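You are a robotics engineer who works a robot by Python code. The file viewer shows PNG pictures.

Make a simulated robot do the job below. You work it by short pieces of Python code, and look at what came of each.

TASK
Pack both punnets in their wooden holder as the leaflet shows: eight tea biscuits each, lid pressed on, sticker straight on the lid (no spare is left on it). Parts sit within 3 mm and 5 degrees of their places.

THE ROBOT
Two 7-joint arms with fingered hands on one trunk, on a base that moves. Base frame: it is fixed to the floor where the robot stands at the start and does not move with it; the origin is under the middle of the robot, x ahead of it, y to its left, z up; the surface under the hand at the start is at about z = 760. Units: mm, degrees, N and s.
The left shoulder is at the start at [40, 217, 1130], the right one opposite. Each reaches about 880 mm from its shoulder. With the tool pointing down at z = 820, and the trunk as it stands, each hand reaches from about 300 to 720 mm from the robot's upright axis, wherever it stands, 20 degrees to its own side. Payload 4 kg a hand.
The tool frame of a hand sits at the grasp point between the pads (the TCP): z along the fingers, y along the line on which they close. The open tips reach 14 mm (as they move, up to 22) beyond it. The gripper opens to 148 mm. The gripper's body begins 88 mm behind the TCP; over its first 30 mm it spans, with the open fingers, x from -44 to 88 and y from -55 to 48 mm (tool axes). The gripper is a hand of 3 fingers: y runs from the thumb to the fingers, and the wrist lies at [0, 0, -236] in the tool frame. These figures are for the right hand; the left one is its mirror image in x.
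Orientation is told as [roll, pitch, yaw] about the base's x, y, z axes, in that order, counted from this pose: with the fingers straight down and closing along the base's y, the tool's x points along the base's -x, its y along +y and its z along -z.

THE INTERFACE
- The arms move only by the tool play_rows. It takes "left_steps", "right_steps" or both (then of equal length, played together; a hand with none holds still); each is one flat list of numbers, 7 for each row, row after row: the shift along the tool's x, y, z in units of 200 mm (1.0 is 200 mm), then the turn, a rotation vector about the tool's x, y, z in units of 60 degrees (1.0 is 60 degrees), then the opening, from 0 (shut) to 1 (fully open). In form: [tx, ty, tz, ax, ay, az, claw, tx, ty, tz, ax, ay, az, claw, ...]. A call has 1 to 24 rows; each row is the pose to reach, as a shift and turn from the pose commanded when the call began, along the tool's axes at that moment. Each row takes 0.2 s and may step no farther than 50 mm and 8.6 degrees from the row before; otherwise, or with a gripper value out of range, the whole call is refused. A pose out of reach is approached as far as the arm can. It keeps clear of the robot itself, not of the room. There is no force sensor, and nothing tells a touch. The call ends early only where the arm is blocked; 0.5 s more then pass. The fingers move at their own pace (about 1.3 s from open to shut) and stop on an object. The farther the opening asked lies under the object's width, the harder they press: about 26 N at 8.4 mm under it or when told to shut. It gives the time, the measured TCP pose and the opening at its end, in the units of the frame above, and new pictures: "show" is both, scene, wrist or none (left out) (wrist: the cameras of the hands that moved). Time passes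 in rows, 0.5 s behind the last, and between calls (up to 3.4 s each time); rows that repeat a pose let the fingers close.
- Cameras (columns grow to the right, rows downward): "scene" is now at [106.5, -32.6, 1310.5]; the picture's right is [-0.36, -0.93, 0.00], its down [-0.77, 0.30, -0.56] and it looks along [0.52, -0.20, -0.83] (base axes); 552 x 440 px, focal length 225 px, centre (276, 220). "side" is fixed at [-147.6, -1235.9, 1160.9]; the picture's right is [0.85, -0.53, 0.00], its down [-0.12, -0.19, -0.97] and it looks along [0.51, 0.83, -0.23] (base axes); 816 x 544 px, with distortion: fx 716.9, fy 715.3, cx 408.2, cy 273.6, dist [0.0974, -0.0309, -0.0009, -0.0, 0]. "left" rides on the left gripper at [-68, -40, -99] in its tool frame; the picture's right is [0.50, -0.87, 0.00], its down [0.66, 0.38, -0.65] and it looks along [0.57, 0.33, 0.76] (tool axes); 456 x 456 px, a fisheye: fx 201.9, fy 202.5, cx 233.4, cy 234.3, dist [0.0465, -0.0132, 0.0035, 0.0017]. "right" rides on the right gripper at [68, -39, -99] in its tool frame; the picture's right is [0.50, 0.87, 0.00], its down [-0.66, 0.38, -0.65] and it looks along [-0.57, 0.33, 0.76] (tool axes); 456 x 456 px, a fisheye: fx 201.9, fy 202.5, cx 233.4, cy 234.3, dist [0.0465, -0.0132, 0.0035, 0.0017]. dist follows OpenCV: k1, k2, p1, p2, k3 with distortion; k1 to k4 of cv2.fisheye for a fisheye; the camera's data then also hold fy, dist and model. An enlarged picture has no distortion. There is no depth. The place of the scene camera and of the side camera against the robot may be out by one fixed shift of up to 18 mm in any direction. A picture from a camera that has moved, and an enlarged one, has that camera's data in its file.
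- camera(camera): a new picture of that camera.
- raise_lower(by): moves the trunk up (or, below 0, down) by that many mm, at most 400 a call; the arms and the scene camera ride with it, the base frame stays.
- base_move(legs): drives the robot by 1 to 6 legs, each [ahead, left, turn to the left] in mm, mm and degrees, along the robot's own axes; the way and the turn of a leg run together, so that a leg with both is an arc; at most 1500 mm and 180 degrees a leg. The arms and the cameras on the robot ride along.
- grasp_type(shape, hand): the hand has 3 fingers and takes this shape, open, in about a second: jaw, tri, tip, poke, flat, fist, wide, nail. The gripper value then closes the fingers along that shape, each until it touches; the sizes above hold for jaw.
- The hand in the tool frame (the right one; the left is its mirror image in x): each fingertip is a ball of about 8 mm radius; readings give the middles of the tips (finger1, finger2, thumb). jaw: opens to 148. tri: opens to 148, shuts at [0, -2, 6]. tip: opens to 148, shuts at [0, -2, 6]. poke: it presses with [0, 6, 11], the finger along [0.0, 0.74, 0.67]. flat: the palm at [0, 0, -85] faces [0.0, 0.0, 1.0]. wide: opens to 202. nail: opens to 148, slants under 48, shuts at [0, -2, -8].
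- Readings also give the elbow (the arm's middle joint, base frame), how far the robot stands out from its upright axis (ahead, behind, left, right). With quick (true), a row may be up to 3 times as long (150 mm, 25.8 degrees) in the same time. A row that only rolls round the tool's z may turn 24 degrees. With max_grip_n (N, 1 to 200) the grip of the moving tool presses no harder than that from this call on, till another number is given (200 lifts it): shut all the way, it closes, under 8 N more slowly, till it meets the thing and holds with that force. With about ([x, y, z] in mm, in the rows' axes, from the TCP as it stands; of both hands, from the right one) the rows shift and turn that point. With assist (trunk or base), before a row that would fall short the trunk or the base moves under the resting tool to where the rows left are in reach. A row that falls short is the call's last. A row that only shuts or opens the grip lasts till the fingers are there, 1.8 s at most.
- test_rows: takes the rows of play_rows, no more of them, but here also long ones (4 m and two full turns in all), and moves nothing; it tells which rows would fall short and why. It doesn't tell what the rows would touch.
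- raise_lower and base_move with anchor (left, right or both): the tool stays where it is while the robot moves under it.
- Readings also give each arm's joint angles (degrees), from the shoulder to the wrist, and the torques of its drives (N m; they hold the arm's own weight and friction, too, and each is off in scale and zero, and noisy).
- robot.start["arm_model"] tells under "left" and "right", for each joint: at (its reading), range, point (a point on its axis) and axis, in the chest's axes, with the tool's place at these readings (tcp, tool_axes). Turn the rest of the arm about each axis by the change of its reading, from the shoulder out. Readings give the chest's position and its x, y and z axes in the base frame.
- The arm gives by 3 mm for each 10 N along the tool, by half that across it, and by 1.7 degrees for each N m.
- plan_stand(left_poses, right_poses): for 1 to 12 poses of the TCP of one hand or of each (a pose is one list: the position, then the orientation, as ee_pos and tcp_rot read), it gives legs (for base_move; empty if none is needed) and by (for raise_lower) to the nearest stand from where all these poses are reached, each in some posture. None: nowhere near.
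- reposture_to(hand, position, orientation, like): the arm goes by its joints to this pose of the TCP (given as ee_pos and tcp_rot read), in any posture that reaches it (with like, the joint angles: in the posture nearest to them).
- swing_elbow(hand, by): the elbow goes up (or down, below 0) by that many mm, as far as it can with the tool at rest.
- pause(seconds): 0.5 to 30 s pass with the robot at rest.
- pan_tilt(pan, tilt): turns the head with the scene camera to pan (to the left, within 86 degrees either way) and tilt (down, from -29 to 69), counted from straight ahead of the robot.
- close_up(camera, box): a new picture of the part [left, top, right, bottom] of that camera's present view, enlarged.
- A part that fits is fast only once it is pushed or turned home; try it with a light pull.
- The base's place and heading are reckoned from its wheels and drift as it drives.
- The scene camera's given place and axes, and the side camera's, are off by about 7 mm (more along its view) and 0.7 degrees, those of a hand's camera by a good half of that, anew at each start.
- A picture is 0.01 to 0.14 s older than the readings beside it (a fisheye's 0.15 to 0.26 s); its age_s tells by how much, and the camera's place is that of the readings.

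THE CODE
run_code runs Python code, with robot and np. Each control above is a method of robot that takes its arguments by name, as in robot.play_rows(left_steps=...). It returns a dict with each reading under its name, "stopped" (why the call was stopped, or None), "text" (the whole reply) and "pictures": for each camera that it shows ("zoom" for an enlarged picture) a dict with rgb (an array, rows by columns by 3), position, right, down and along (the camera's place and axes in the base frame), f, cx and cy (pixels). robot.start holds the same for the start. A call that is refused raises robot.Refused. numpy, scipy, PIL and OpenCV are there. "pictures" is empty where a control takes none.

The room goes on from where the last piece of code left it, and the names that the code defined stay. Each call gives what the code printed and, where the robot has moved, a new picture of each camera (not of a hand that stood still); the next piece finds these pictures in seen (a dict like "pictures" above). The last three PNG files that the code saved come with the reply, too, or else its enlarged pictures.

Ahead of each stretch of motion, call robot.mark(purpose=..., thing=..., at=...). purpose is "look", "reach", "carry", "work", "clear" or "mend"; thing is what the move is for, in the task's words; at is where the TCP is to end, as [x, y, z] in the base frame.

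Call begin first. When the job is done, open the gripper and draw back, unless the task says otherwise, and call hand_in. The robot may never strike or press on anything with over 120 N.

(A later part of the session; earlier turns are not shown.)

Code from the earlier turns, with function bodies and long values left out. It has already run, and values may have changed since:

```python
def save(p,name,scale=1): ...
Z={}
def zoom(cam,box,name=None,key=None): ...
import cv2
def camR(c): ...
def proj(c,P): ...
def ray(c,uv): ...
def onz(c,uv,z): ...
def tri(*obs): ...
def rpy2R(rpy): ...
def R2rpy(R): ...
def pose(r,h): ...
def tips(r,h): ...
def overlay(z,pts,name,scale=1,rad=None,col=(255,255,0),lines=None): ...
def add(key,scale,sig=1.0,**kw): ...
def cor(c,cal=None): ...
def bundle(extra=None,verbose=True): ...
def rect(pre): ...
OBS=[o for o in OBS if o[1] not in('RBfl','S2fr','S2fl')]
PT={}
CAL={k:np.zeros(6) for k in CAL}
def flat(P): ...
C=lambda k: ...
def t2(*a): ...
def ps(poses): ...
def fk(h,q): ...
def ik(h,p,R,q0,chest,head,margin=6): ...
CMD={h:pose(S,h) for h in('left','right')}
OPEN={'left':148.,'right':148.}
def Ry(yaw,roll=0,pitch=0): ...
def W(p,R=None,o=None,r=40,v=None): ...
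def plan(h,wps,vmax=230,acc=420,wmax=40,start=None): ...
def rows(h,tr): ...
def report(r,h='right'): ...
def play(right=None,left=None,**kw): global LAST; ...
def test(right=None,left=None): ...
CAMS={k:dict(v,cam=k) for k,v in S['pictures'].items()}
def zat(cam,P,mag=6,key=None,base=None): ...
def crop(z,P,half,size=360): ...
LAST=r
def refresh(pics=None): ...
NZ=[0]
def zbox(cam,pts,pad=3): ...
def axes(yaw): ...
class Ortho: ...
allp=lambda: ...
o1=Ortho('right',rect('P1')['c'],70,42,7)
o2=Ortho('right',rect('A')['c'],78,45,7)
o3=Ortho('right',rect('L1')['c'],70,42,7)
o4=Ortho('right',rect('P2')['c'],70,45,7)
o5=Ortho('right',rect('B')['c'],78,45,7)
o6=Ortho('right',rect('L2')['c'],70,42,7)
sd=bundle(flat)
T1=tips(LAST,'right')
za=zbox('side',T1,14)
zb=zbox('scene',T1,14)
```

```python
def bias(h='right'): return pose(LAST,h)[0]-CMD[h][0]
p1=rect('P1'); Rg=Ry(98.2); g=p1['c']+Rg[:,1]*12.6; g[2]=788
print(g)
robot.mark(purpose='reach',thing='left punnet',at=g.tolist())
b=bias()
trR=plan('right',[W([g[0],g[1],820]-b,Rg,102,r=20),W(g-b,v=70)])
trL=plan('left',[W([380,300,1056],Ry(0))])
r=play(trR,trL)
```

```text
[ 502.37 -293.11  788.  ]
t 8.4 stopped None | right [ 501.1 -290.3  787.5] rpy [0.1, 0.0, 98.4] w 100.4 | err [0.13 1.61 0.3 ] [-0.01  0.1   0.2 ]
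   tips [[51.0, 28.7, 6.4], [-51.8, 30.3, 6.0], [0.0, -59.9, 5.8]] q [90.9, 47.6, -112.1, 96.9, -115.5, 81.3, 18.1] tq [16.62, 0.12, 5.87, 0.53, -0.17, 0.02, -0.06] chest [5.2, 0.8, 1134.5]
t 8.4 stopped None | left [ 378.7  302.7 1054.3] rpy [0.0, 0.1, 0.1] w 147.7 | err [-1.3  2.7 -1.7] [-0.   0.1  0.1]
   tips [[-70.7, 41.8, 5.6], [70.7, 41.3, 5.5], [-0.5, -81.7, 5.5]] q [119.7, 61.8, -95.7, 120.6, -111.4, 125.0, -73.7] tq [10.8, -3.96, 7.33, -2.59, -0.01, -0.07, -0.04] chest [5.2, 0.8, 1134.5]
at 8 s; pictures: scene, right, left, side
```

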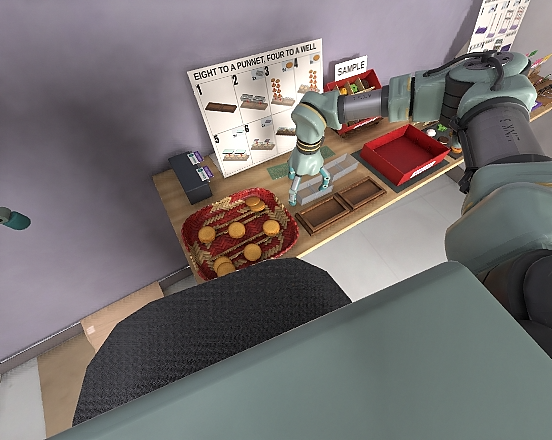

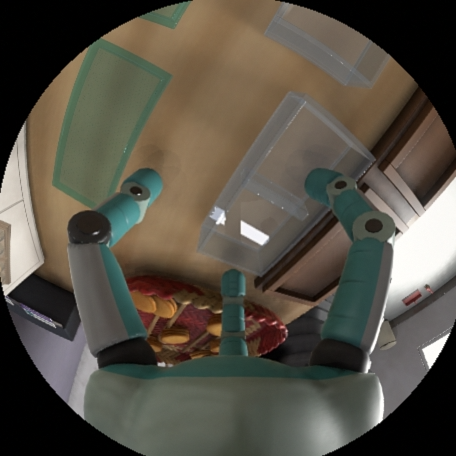

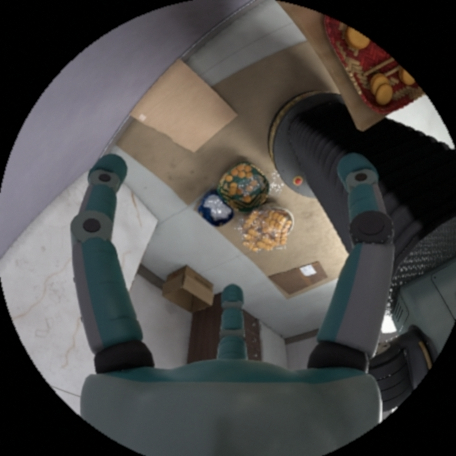

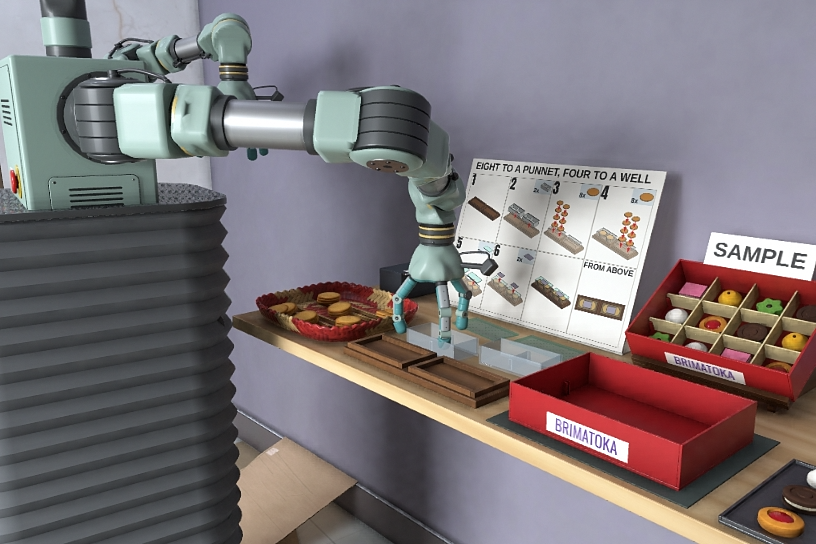

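```python
refresh()
T1=tips(LAST,'right'); print(T1)
def boxlines(c,yaw,L,Wd,H):
    ex,ey=axes(yaw); c=np.array(c,float); top=[c+sx*Wd/2*ex+sy*L/2*ey for sx,sy in((-1,1),(-1,-1),(1,-1),(1,1),(-1,1))]
    top=np.array(top); bot=top-[0,0,H]; return [top,bot]+[np.array([top[i],bot[i]]) for i in range(4)]
BL=boxlines(p1['c'],8.2,114.2,55.2,30)
za=zbox('side',T1,20); overlay(cor(za),T1,'a.png',1.5,8)
zb=zbox('scene',T1,14); overlay(cor(zb),T1,'b.png',2,8)
zc=zbox('right',np.vstack([T1,BL[0],BL[1]]),14); overlay(cor(zc),T1,'c.png',2,8,lines=BL)
```

```text
[[ 480.15 -344.95  781.15]
 [ 463.55 -243.48  781.55]
 [ 560.35 -281.55  781.6 ]]
at 8 s; pictures: a.png, b.png, c.png
```

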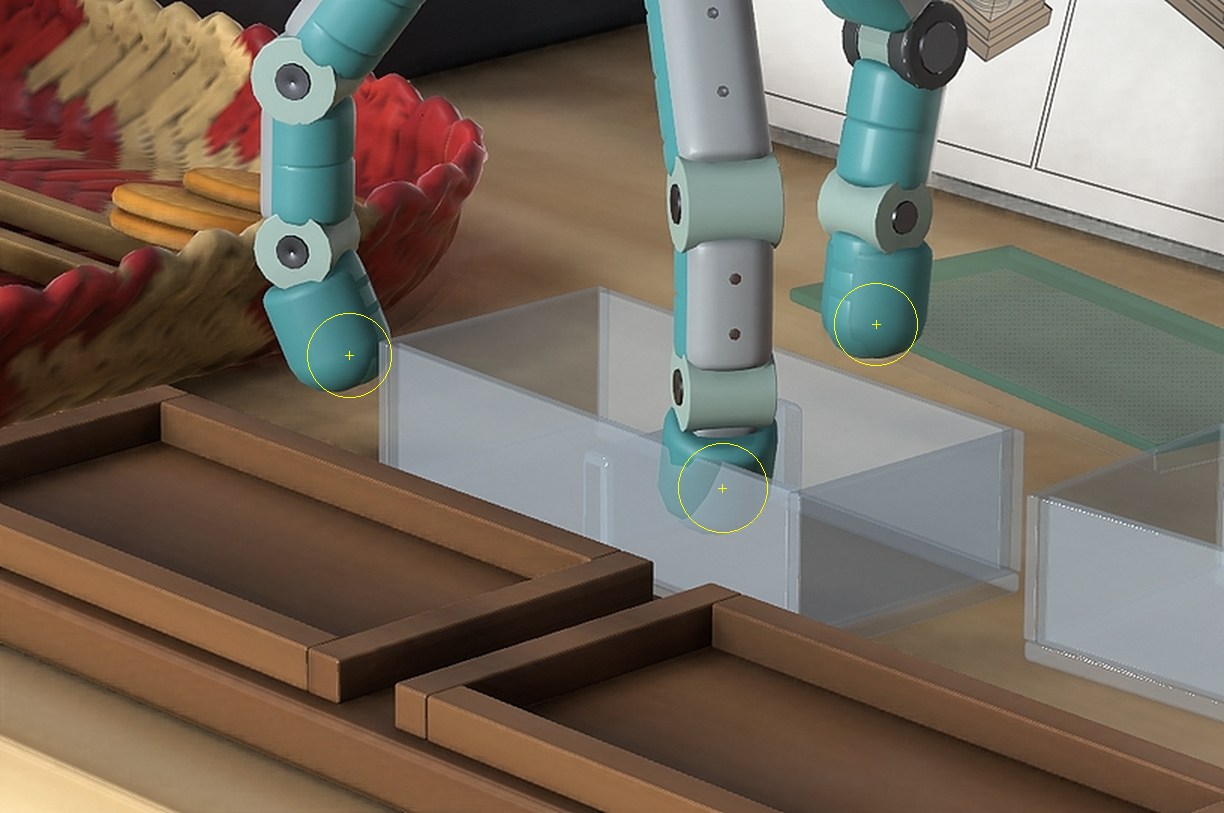

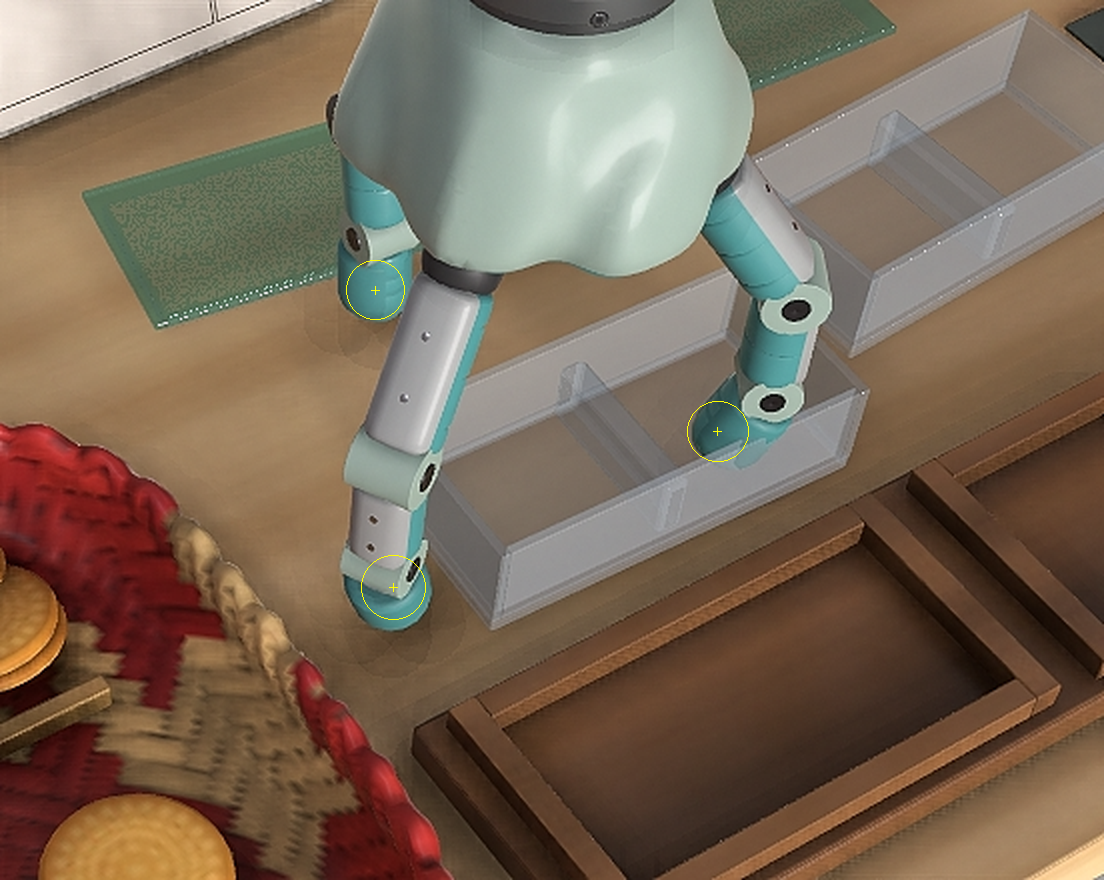

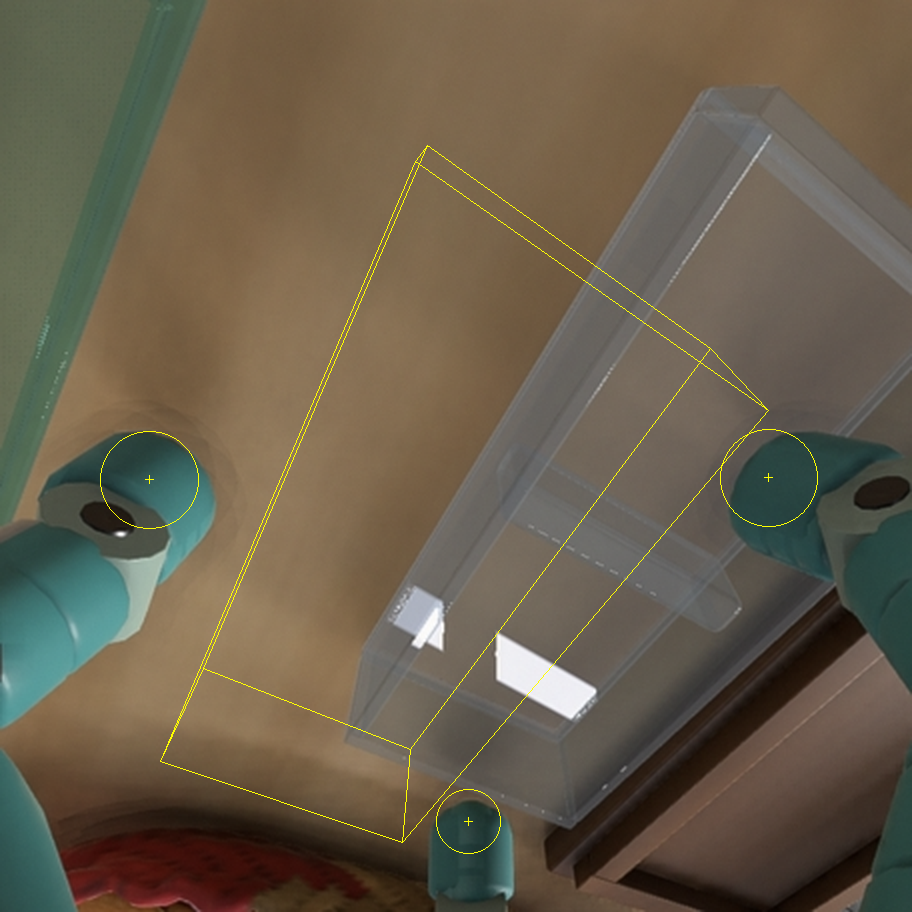

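```python
for p,R,o in trR: print(p,R2rpy(R),round(o,1))
print(len(trL)); print(LAST['text'])
def tz(*a):
    return tri(*[(cor(z),np.array(uv)/s) for z,s,uv in a])
for n,a,b in [('nl',(506,552),(381,342)),('nr',(871,390),(797,492)),('fr',(742,268),(1023,431))]:
    print(n,tz((zb,2,a),(za,1.5,b)))
o=Ortho('scene',[500,-300,792.3],100,80,5); save(o.draw(pts=allp()),'a.png')
```

```text
[ 504.73 -293.39  889.86] [ 0.    0.   98.29] 144.9
[ 503.91 -293.07  874.44] [ 0.    0.   98.27] 135.5
[ 502.56 -292.54  849.15] [ 0.    0.   98.24] 120.2
[ 501.55 -292.14  829.03] [ 0.    0.   98.21] 107.1
[ 501.18 -292.    818.37] [ 0.   0.  98.2] 102.0
[ 500.98 -291.92  806.04] [ 0.   0.  98.2] 102.0
[ 500.97 -291.91  793.7 ] [ 0.   0.  98.2] 102.0
[ 500.97 -291.91  787.2 ] [ 0.   0.  98.2] 102.0
10
t: 8.4
left_ee_pos: [378.7, 302.7, 1054.3]
left_tcp_rot: [0.0, 0.1, 0.1]
left_width: 147.7
left_shape: jaw
left_fingertips: [[-70.7, 41.8, 5.6], [70.7, 41.3, 5.5], [-0.5, -81.7, 5.5]]
left_joint angles: [119.7, 61.8, -95.7, 120.6, -111.4, 125.0, -73.7]
left_joint torques: [10.8, -3.96, 7.33, -2.59, -0.01, -0.07, -0.04]
left_elbow: [213.0, 524.8, 1228.7]
right_ee_pos: [501.1, -290.3, 787.5]
right_tcp_rot: [0.1, 0.0, 98.4]
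right_width: 100.4
right_shape: jaw
right_fingertips: [[51.0, 28.7, 6.4], [-51.8, 30.3, 6.0], [0.0, -59.9, 5.8]]
right_joint angles: [90.9, 47.6, -112.1, 96.9, -115.5, 81.3, 18.1]
right_joint torques: [16.62, 0.12, 5.87, 0.53, -0.17, 0.02, -0.06]
right_elbow: [306.8, -466.9, 1126.3]
left joints allow a turn about the tool's z of: [100.0, -270.0]
right joints allow a turn about the tool's z of: [180.0, -190.0]
trunk travel left (down, up): [-300.0, 206.0]
robot x, y, heading: [2.5, -3.6, 0.1]
stands out: [584.0, 276.0, 593.0, 544.0]
chest position: [5.2, 0.8, 1134.5]
chest axes: [[1.0, 0.0001, -0.0044], [-0.0001, 1.0, -0.0005], [0.0044, 0.0005, 1.0]]
head pan, tilt: [-21.0, 55.5]
nl (array([ 454.95, -269.59,  793.08]), array([0.4, 0.4]))
nr (array([ 469.69, -382.2 ,  793.08]), array([0.24, 0.24]))
fr (array([ 524.32, -373.94,  791.28]), array([1.31, 1.31]))
at 8 s; pictures: a.png
```

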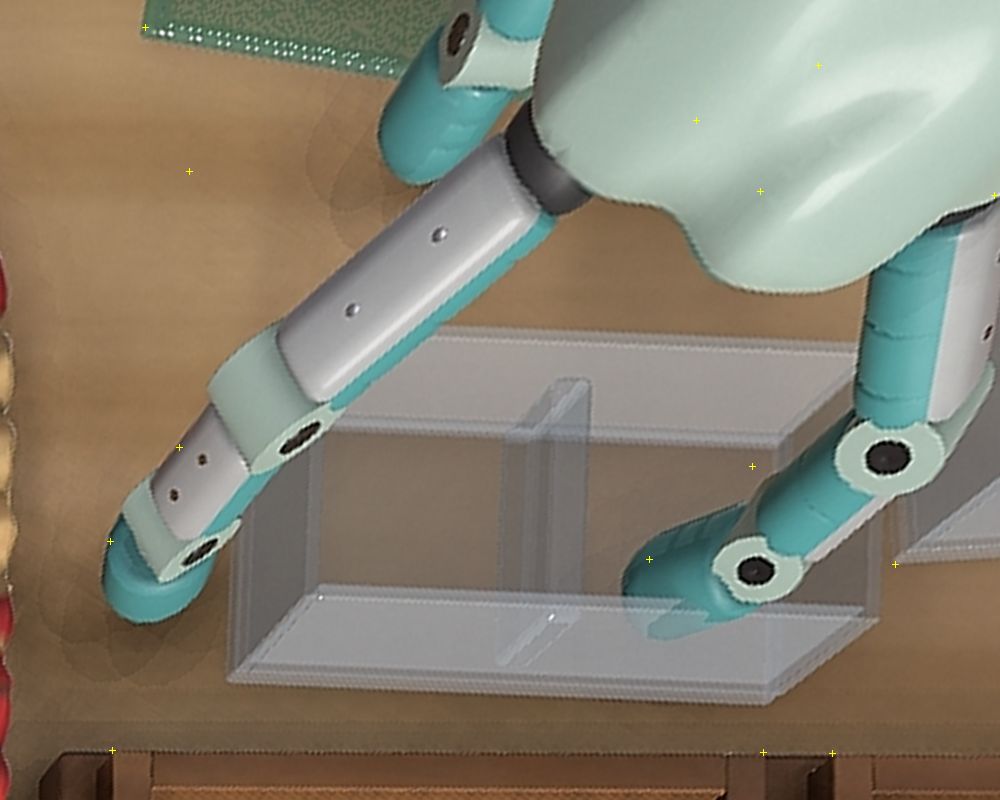

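```python
def stepo(tr,o,at=0):
    # opening changes once, at row index at
    o0=OPEN['right']; at=at%len(tr)
    return [(p,R,o0 if i<at else o) for i,(p,R,_) in enumerate(tr)]
ex,ey=axes(7.5); c1=(np.array([454.95,-269.59,792.3])+[469.69,-382.2,792.3])/2+ex*27.6; print(c1)
Rg=Ry(97.5); g=c1+Rg[:,1]*12.6; b=bias(); p=CMD['right'][0]
robot.mark(purpose='mend',thing='left punnet',at=[g[0],g[1],828])
tr=plan('right',[W([p[0],p[1],826],r=14,v=70),W(np.array([g[0],g[1],828])-b,Rg)],vmax=120)
tr=stepo(tr,93,-2)
for t in tr: print(t[0],t[2])
r=play(tr,show='wrist'); save(r['pictures']['right'],'a.png',1.5)
```

```text
[ 489.68 -322.29  792.3 ]
[ 500.97 -291.91  794.11] 102.0
[ 500.97 -291.91  806.86] 102.0
[ 500.18 -293.02  819.43] 102.0
[ 492.44 -303.92  826.61] 102.0
[ 481.1  -319.88  827.41] 93
[ 477.06 -325.55  827.7 ] 93
t 10.9 stopped None | right [ 476.8 -325.   828.1] rpy [0.1, 0.1, 97.4] w 92.2 | err [-0.26  0.55  0.4 ] [-0.11  0.09 -0.1 ]
   tips [[45.8, 27.4, 5.9], [-46.3, 27.5, 6.6], [0.3, -54.4, 6.5]] q [96.6, 55.0, -112.7, 103.2, -115.4, 85.8, 15.2] tq [14.39, -1.05, 6.07, 0.47, -0.14, -0.07, -0.08] chest [5.1, 0.6, 1134.5]
at 11 s; pictures: scene, right, side, a.png
```

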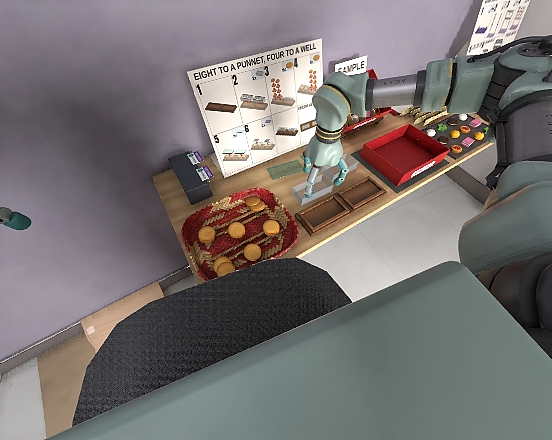

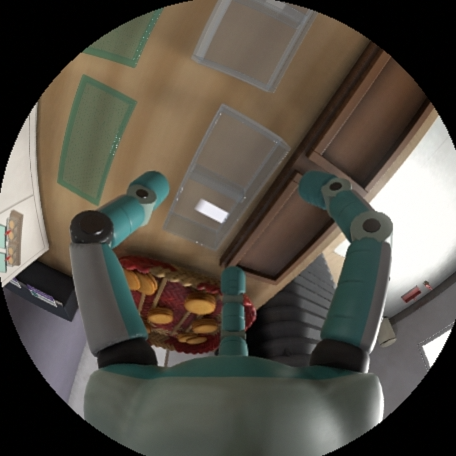

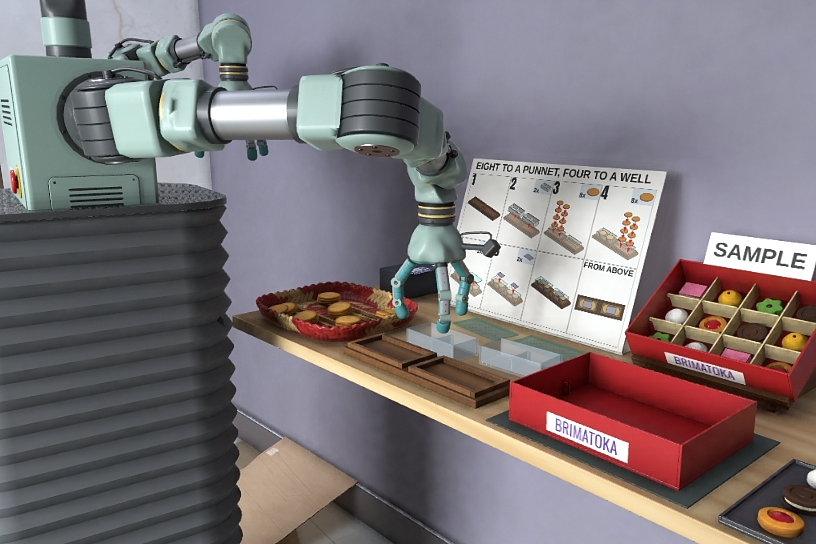

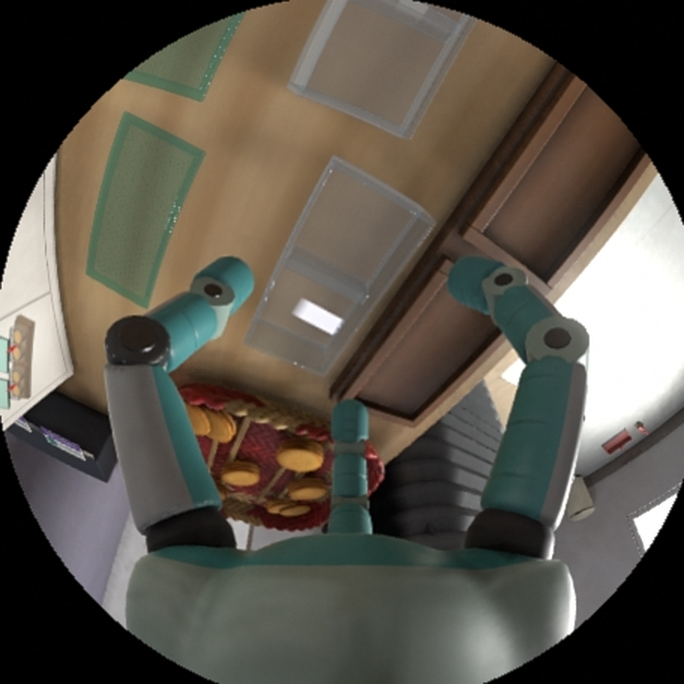

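```python
refresh()
def circ(c,r,n=(0,0,1),N=48):
    n=np.array(n,float); n/=np.linalg.norm(n); a=np.cross(n,[0,1,0.]); a/=np.linalg.norm(a); b_=np.cross(n,a); t=np.linspace(0,2*np.pi,N+1)
    return np.array(c)+r*(np.outer(np.cos(t),a)+np.outer(np.sin(t),b_))
T1=tips(LAST,'right')
BL=boxlines(c1,7.5,114.2,55.2,30)
o=Ortho('right',c1,75,60,6.5); save(o.draw(lines=[BL[0]]+[circ([t[0],t[1],792.3],10) for t in T1],pts=allp()),'a.png')
o_=Ortho('scene',c1,75,60,6.5); save(o_.draw(lines=[BL[0]]+[circ([t[0],t[1],782],10) for t in T1],pts=allp()),'b.png')
za=zbox('side',np.vstack([T1,BL[1]]),10); overlay(cor(za),T1,'c.png',1.5,8,lines=[BL[0]])
```

```text
at 11 s; pictures: a.png, b.png, c.png
```

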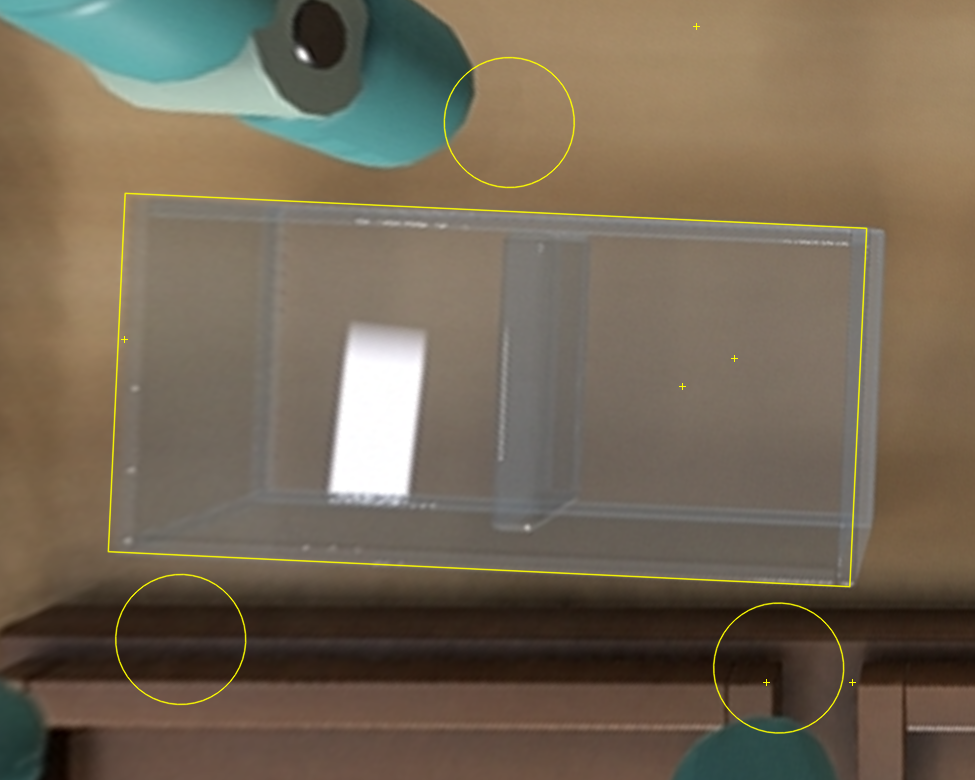

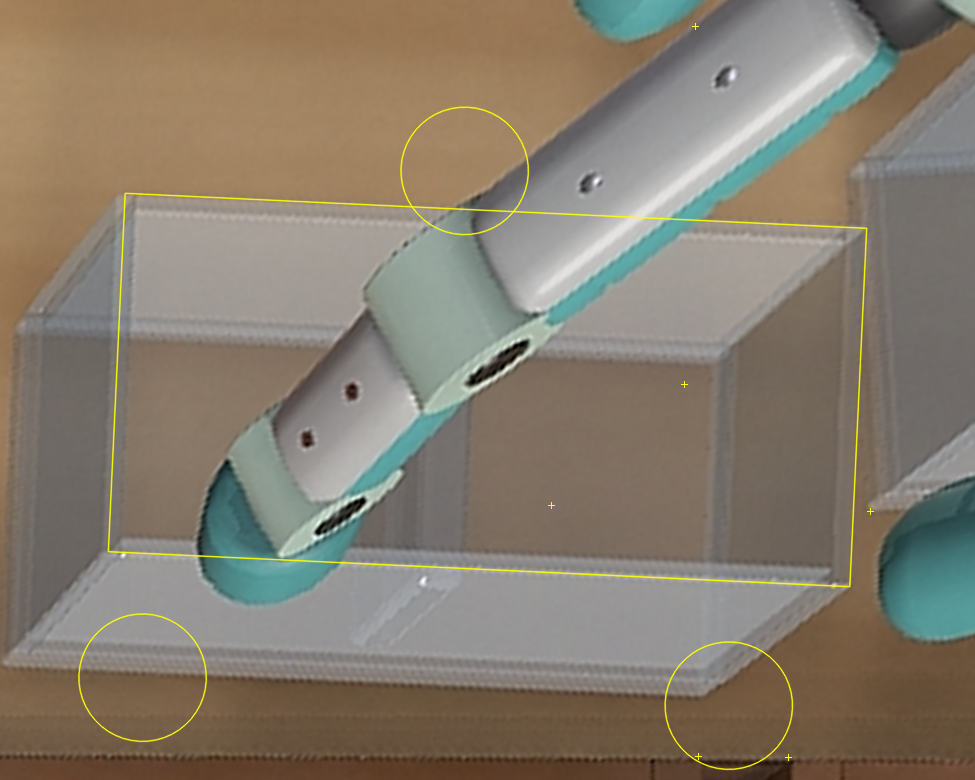

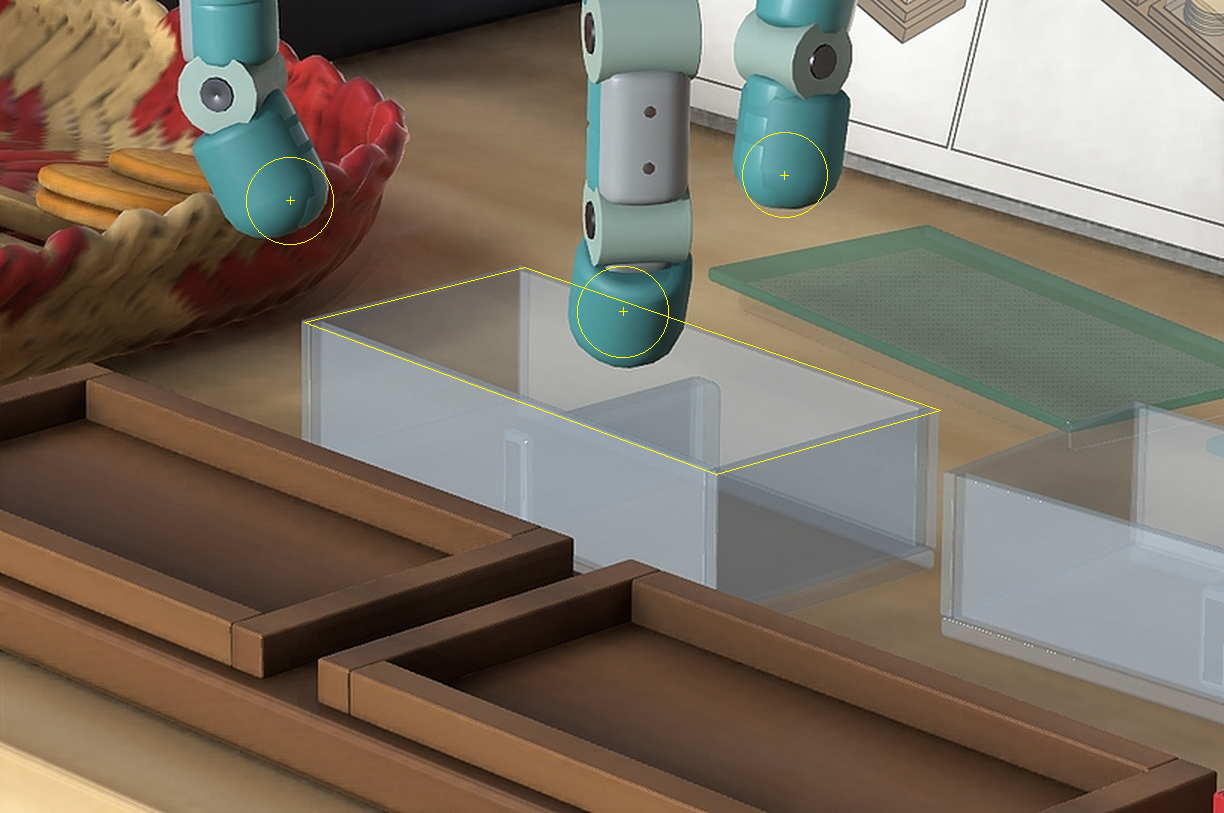

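```python
ex,ey=axes(10)
print('tips x\' beyond holder rim',(T1-PT['Afr'])@ex)
b=bias(); g[2]=792.5
robot.mark(purpose='reach',thing='left punnet',at=g.tolist())
tr=plan('right',[W(g-b,v=45)])
r=play(tr)
```

```text
tips x' beyond holder rim [ 7.72 11.8  91.5 ]
t 12.4 stopped None | right [ 478.1 -325.6  793.1] rpy [0.2, 0.1, 97.4] w 92.2 | err [ 0.65 -1.11  1.  ] [-0.13  0.19 -0.1 ]
   tips [[45.8, 27.4, 5.9], [-46.3, 27.5, 6.6], [0.3, -54.4, 6.5]] q [91.9, 54.1, -112.7, 101.3, -116.8, 81.8, 16.9] tq [14.51, -1.15, 6.04, 0.43, -0.18, -0.15, -0.05] chest [5.1, 0.6, 1134.5]
at 12 s; pictures: scene, right, side
```

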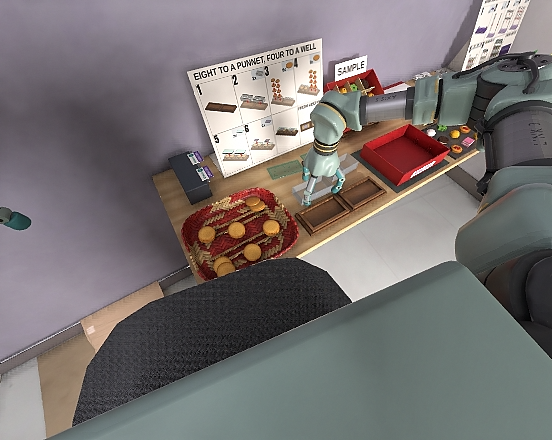

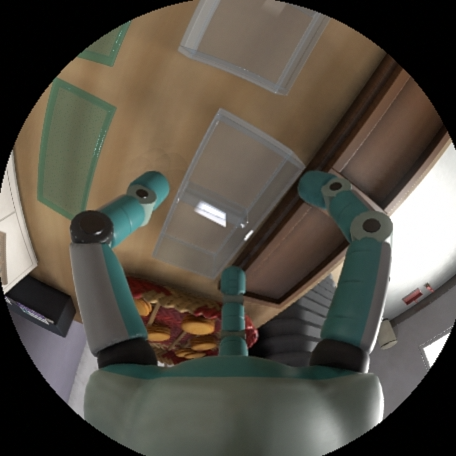

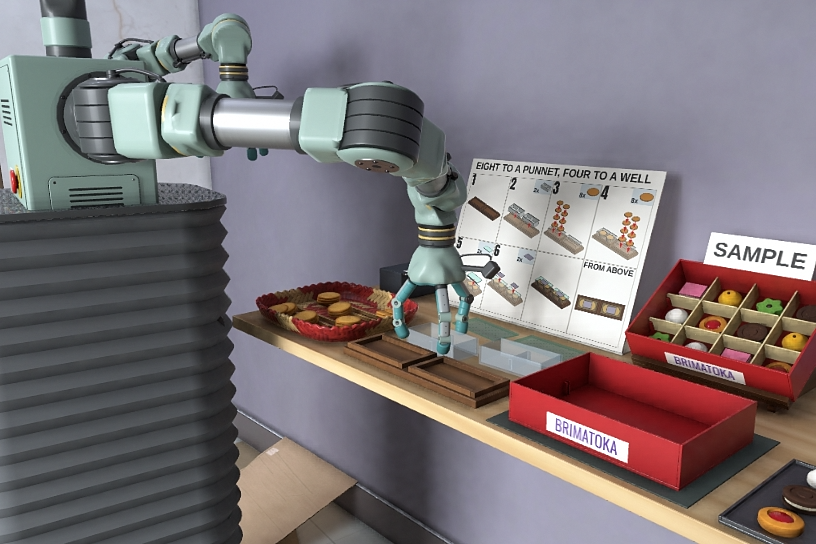

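```python
def grip(o,h='right',n=1,**kw):
    p,R=CMD[h]; return play(**{h:[(p,R,o)]*n},**kw)
r=grip(74,max_grip_n=12)
refresh({k:robot.camera(camera=k)['pictures'][k] for k in('scene','side','right')})
T1=tips(LAST,'right')
o=Ortho('right',c1,75,60,6.5); save(o.draw(lines=[BL[0]],pts=T1),'a.png')
za=zbox('side',np.vstack([T1,BL[1]]),10); overlay(cor(za),T1,'c.png',1.5,8,lines=[BL[0]])
```

```text
t 13.9 stopped None | right [ 477.6 -324.7  792.5] rpy [0.1, 0.1, 97.4] w 69.3 | err [ 0.15 -0.21  0.4 ] [-0.11  0.09 -0.1 ]
   tips [[33.3, 21.1, 4.7], [-33.5, 21.0, 5.2], [1.0, -46.0, 6.0]] q [91.8, 54.0, -112.6, 101.3, -116.9, 81.7, 17.0] tq [15.21, -0.71, 5.99, 0.47, -0.07, -0.03, -0.1] chest [5.0, 0.6, 1134.6]
at 14 s; pictures: scene, right, side, a.png, c.png
```

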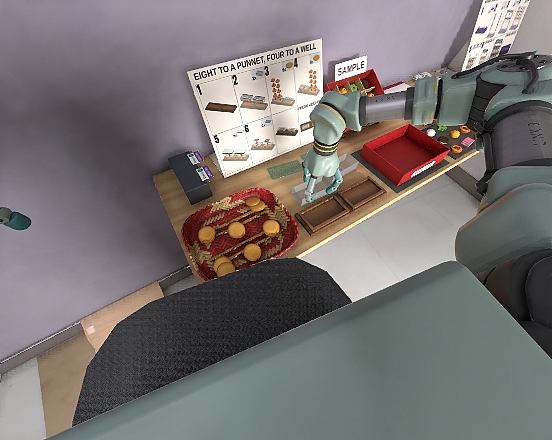

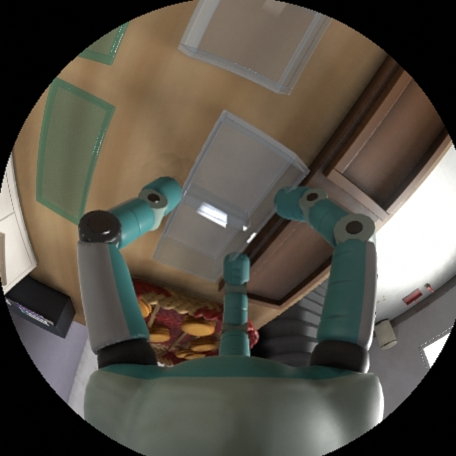

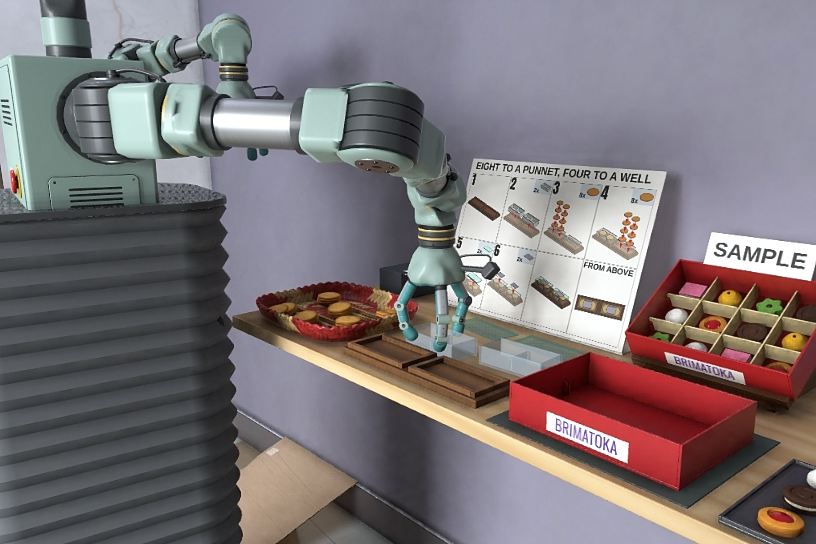

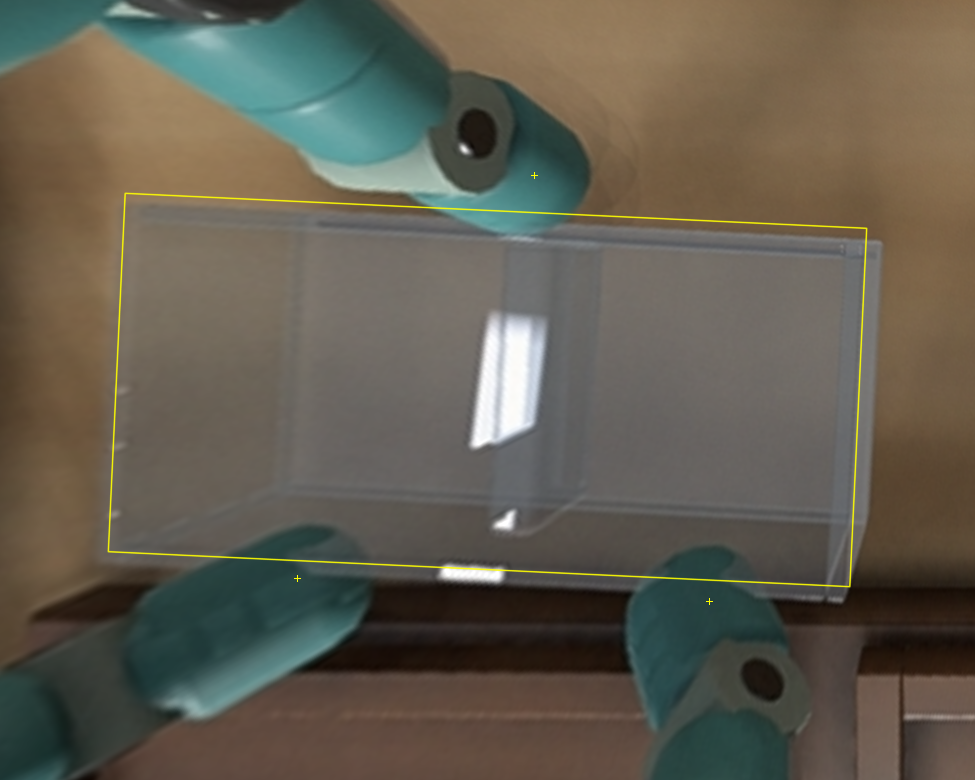

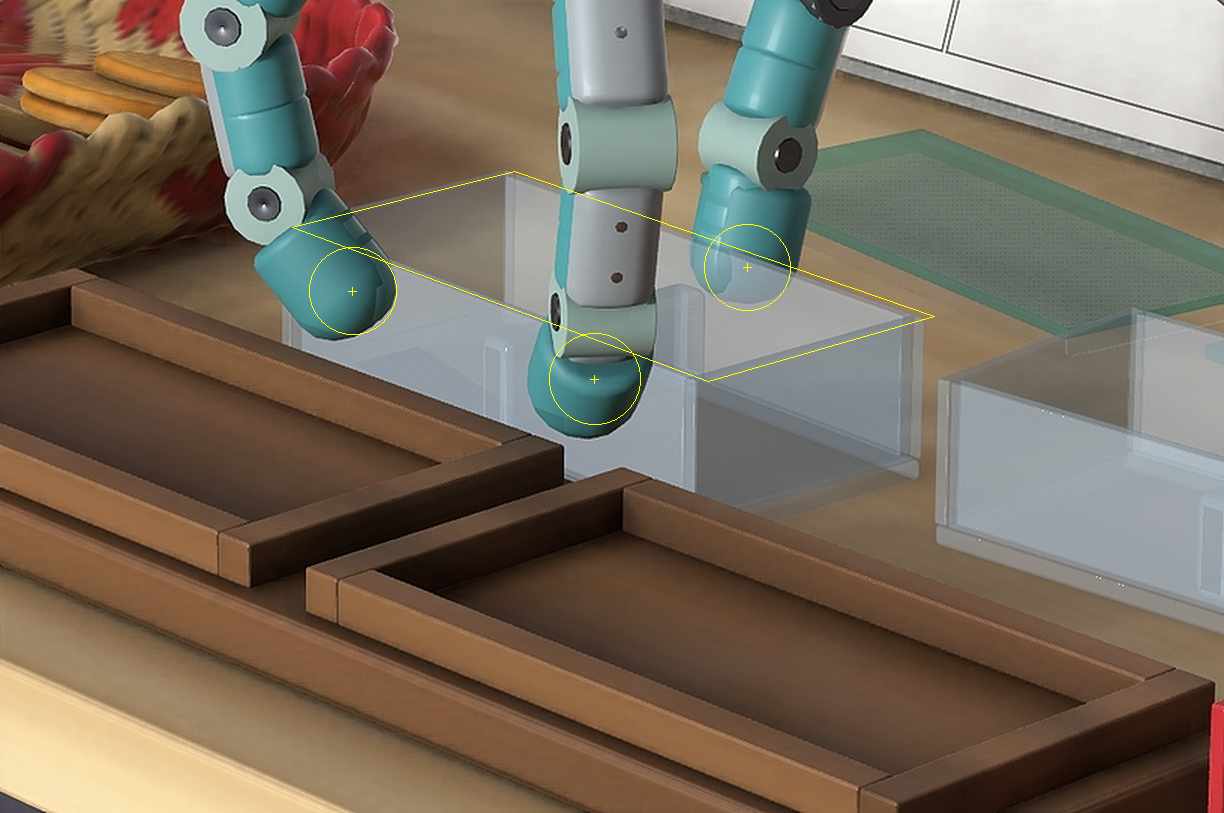

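```python
BIAS=np.array([0.3,-0.1,0.5])
def est(h='right'): # blend of reading and command
    p,R=pose(LAST,h); return 0.5*p+0.5*(CMD[h][0]+BIAS),R
def orect(o,nl,nr,fr,fl):
    a,b,c,d=[o.P(q) for q in(nl,nr,fr,fl)]; u=(a-b+d-c)/2; v=(d-a+c-b)/2
    return dict(c=(a+b+c+d)/4,L=round(float(np.linalg.norm(u)),1),W=round(float(np.linalg.norm(v)),1),yaw=round(float(np.degrees(np.arctan2(-u[0],u[1]))),2))
h=orect(o,(101,561),(843,601),(862,241),(122,203)); print(h)
pm,Rm=pose(LAST,'right'); off=Rm.T@(h['c']-pm); print(off)
A=rect('A'); yawT=10.0+ (97.4-h['yaw']); Rt=Ry(yawT+0.1)
tgt=A['c']-Rt@off; tgt[2]=792.5+23; print(tgt,yawT)
robot.mark(purpose='carry',thing='left punnet',at=[tgt[0],tgt[1],805])
p=CMD['right'][0]
tr=plan('right',[W([p[0],p[1],826],r=12,v=70),W([tgt[0],tgt[1],826]-BIAS,Rt,r=10),W(tgt-BIAS,v=50)],vmax=140)
r=play(tr)
def snap(cams=('scene','side','right')): refresh({k:robot.camera(camera=k)['pictures'][k] for k in cams})
snap()
PK=lambda c,z: boxlines([c[0],c[1],z],10,117,58,0)[0]
o=Ortho('right',[A['c'][0],A['c'][1],783],75,50,7); save(o.draw(lines=[PK(A['c'],781.4)]),'a.png')
o2=Ortho('scene',[A['c'][0],A['c'][1],783],75,50,7); save(o2.draw(lines=[PK(A['c'],781.4)]),'b.png')
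za=zbox('side',np.vstack(boxlines([A['c'][0],A['c'][1],818],10,135,75,45)),3); save(za,'c.png',1.5)
```

```text
{'c': array([ 487.79, -321.77,  792.3 ]), 'L': 114.2, 'W': 55.3, 'yaw': 7.19}
[ -1.59 -10.49   0.18]
[ 389.68 -315.63  815.5 ] 100.21000000000001
t 16.0 stopped None | right [ 389.  -315.8  816.5] rpy [0.3, 0.0, 100.1] w 71.3 | err [-0.38 -0.27  1.5 ] [-0.05  0.3  -0.21]
   tips [[35.8, 22.4, 5.5], [-36.1, 21.8, 6.1], [0.1, -45.1, 6.3]] q [96.8, 63.0, -115.5, 122.8, -122.9, 85.6, 25.4] tq [11.74, -2.15, 5.53, 1.07, -0.16, -0.11, -0.07] chest [4.9, -0.6, 1133.1]
at 16 s; pictures: scene, right, side, a.png, b.png, c.png
```

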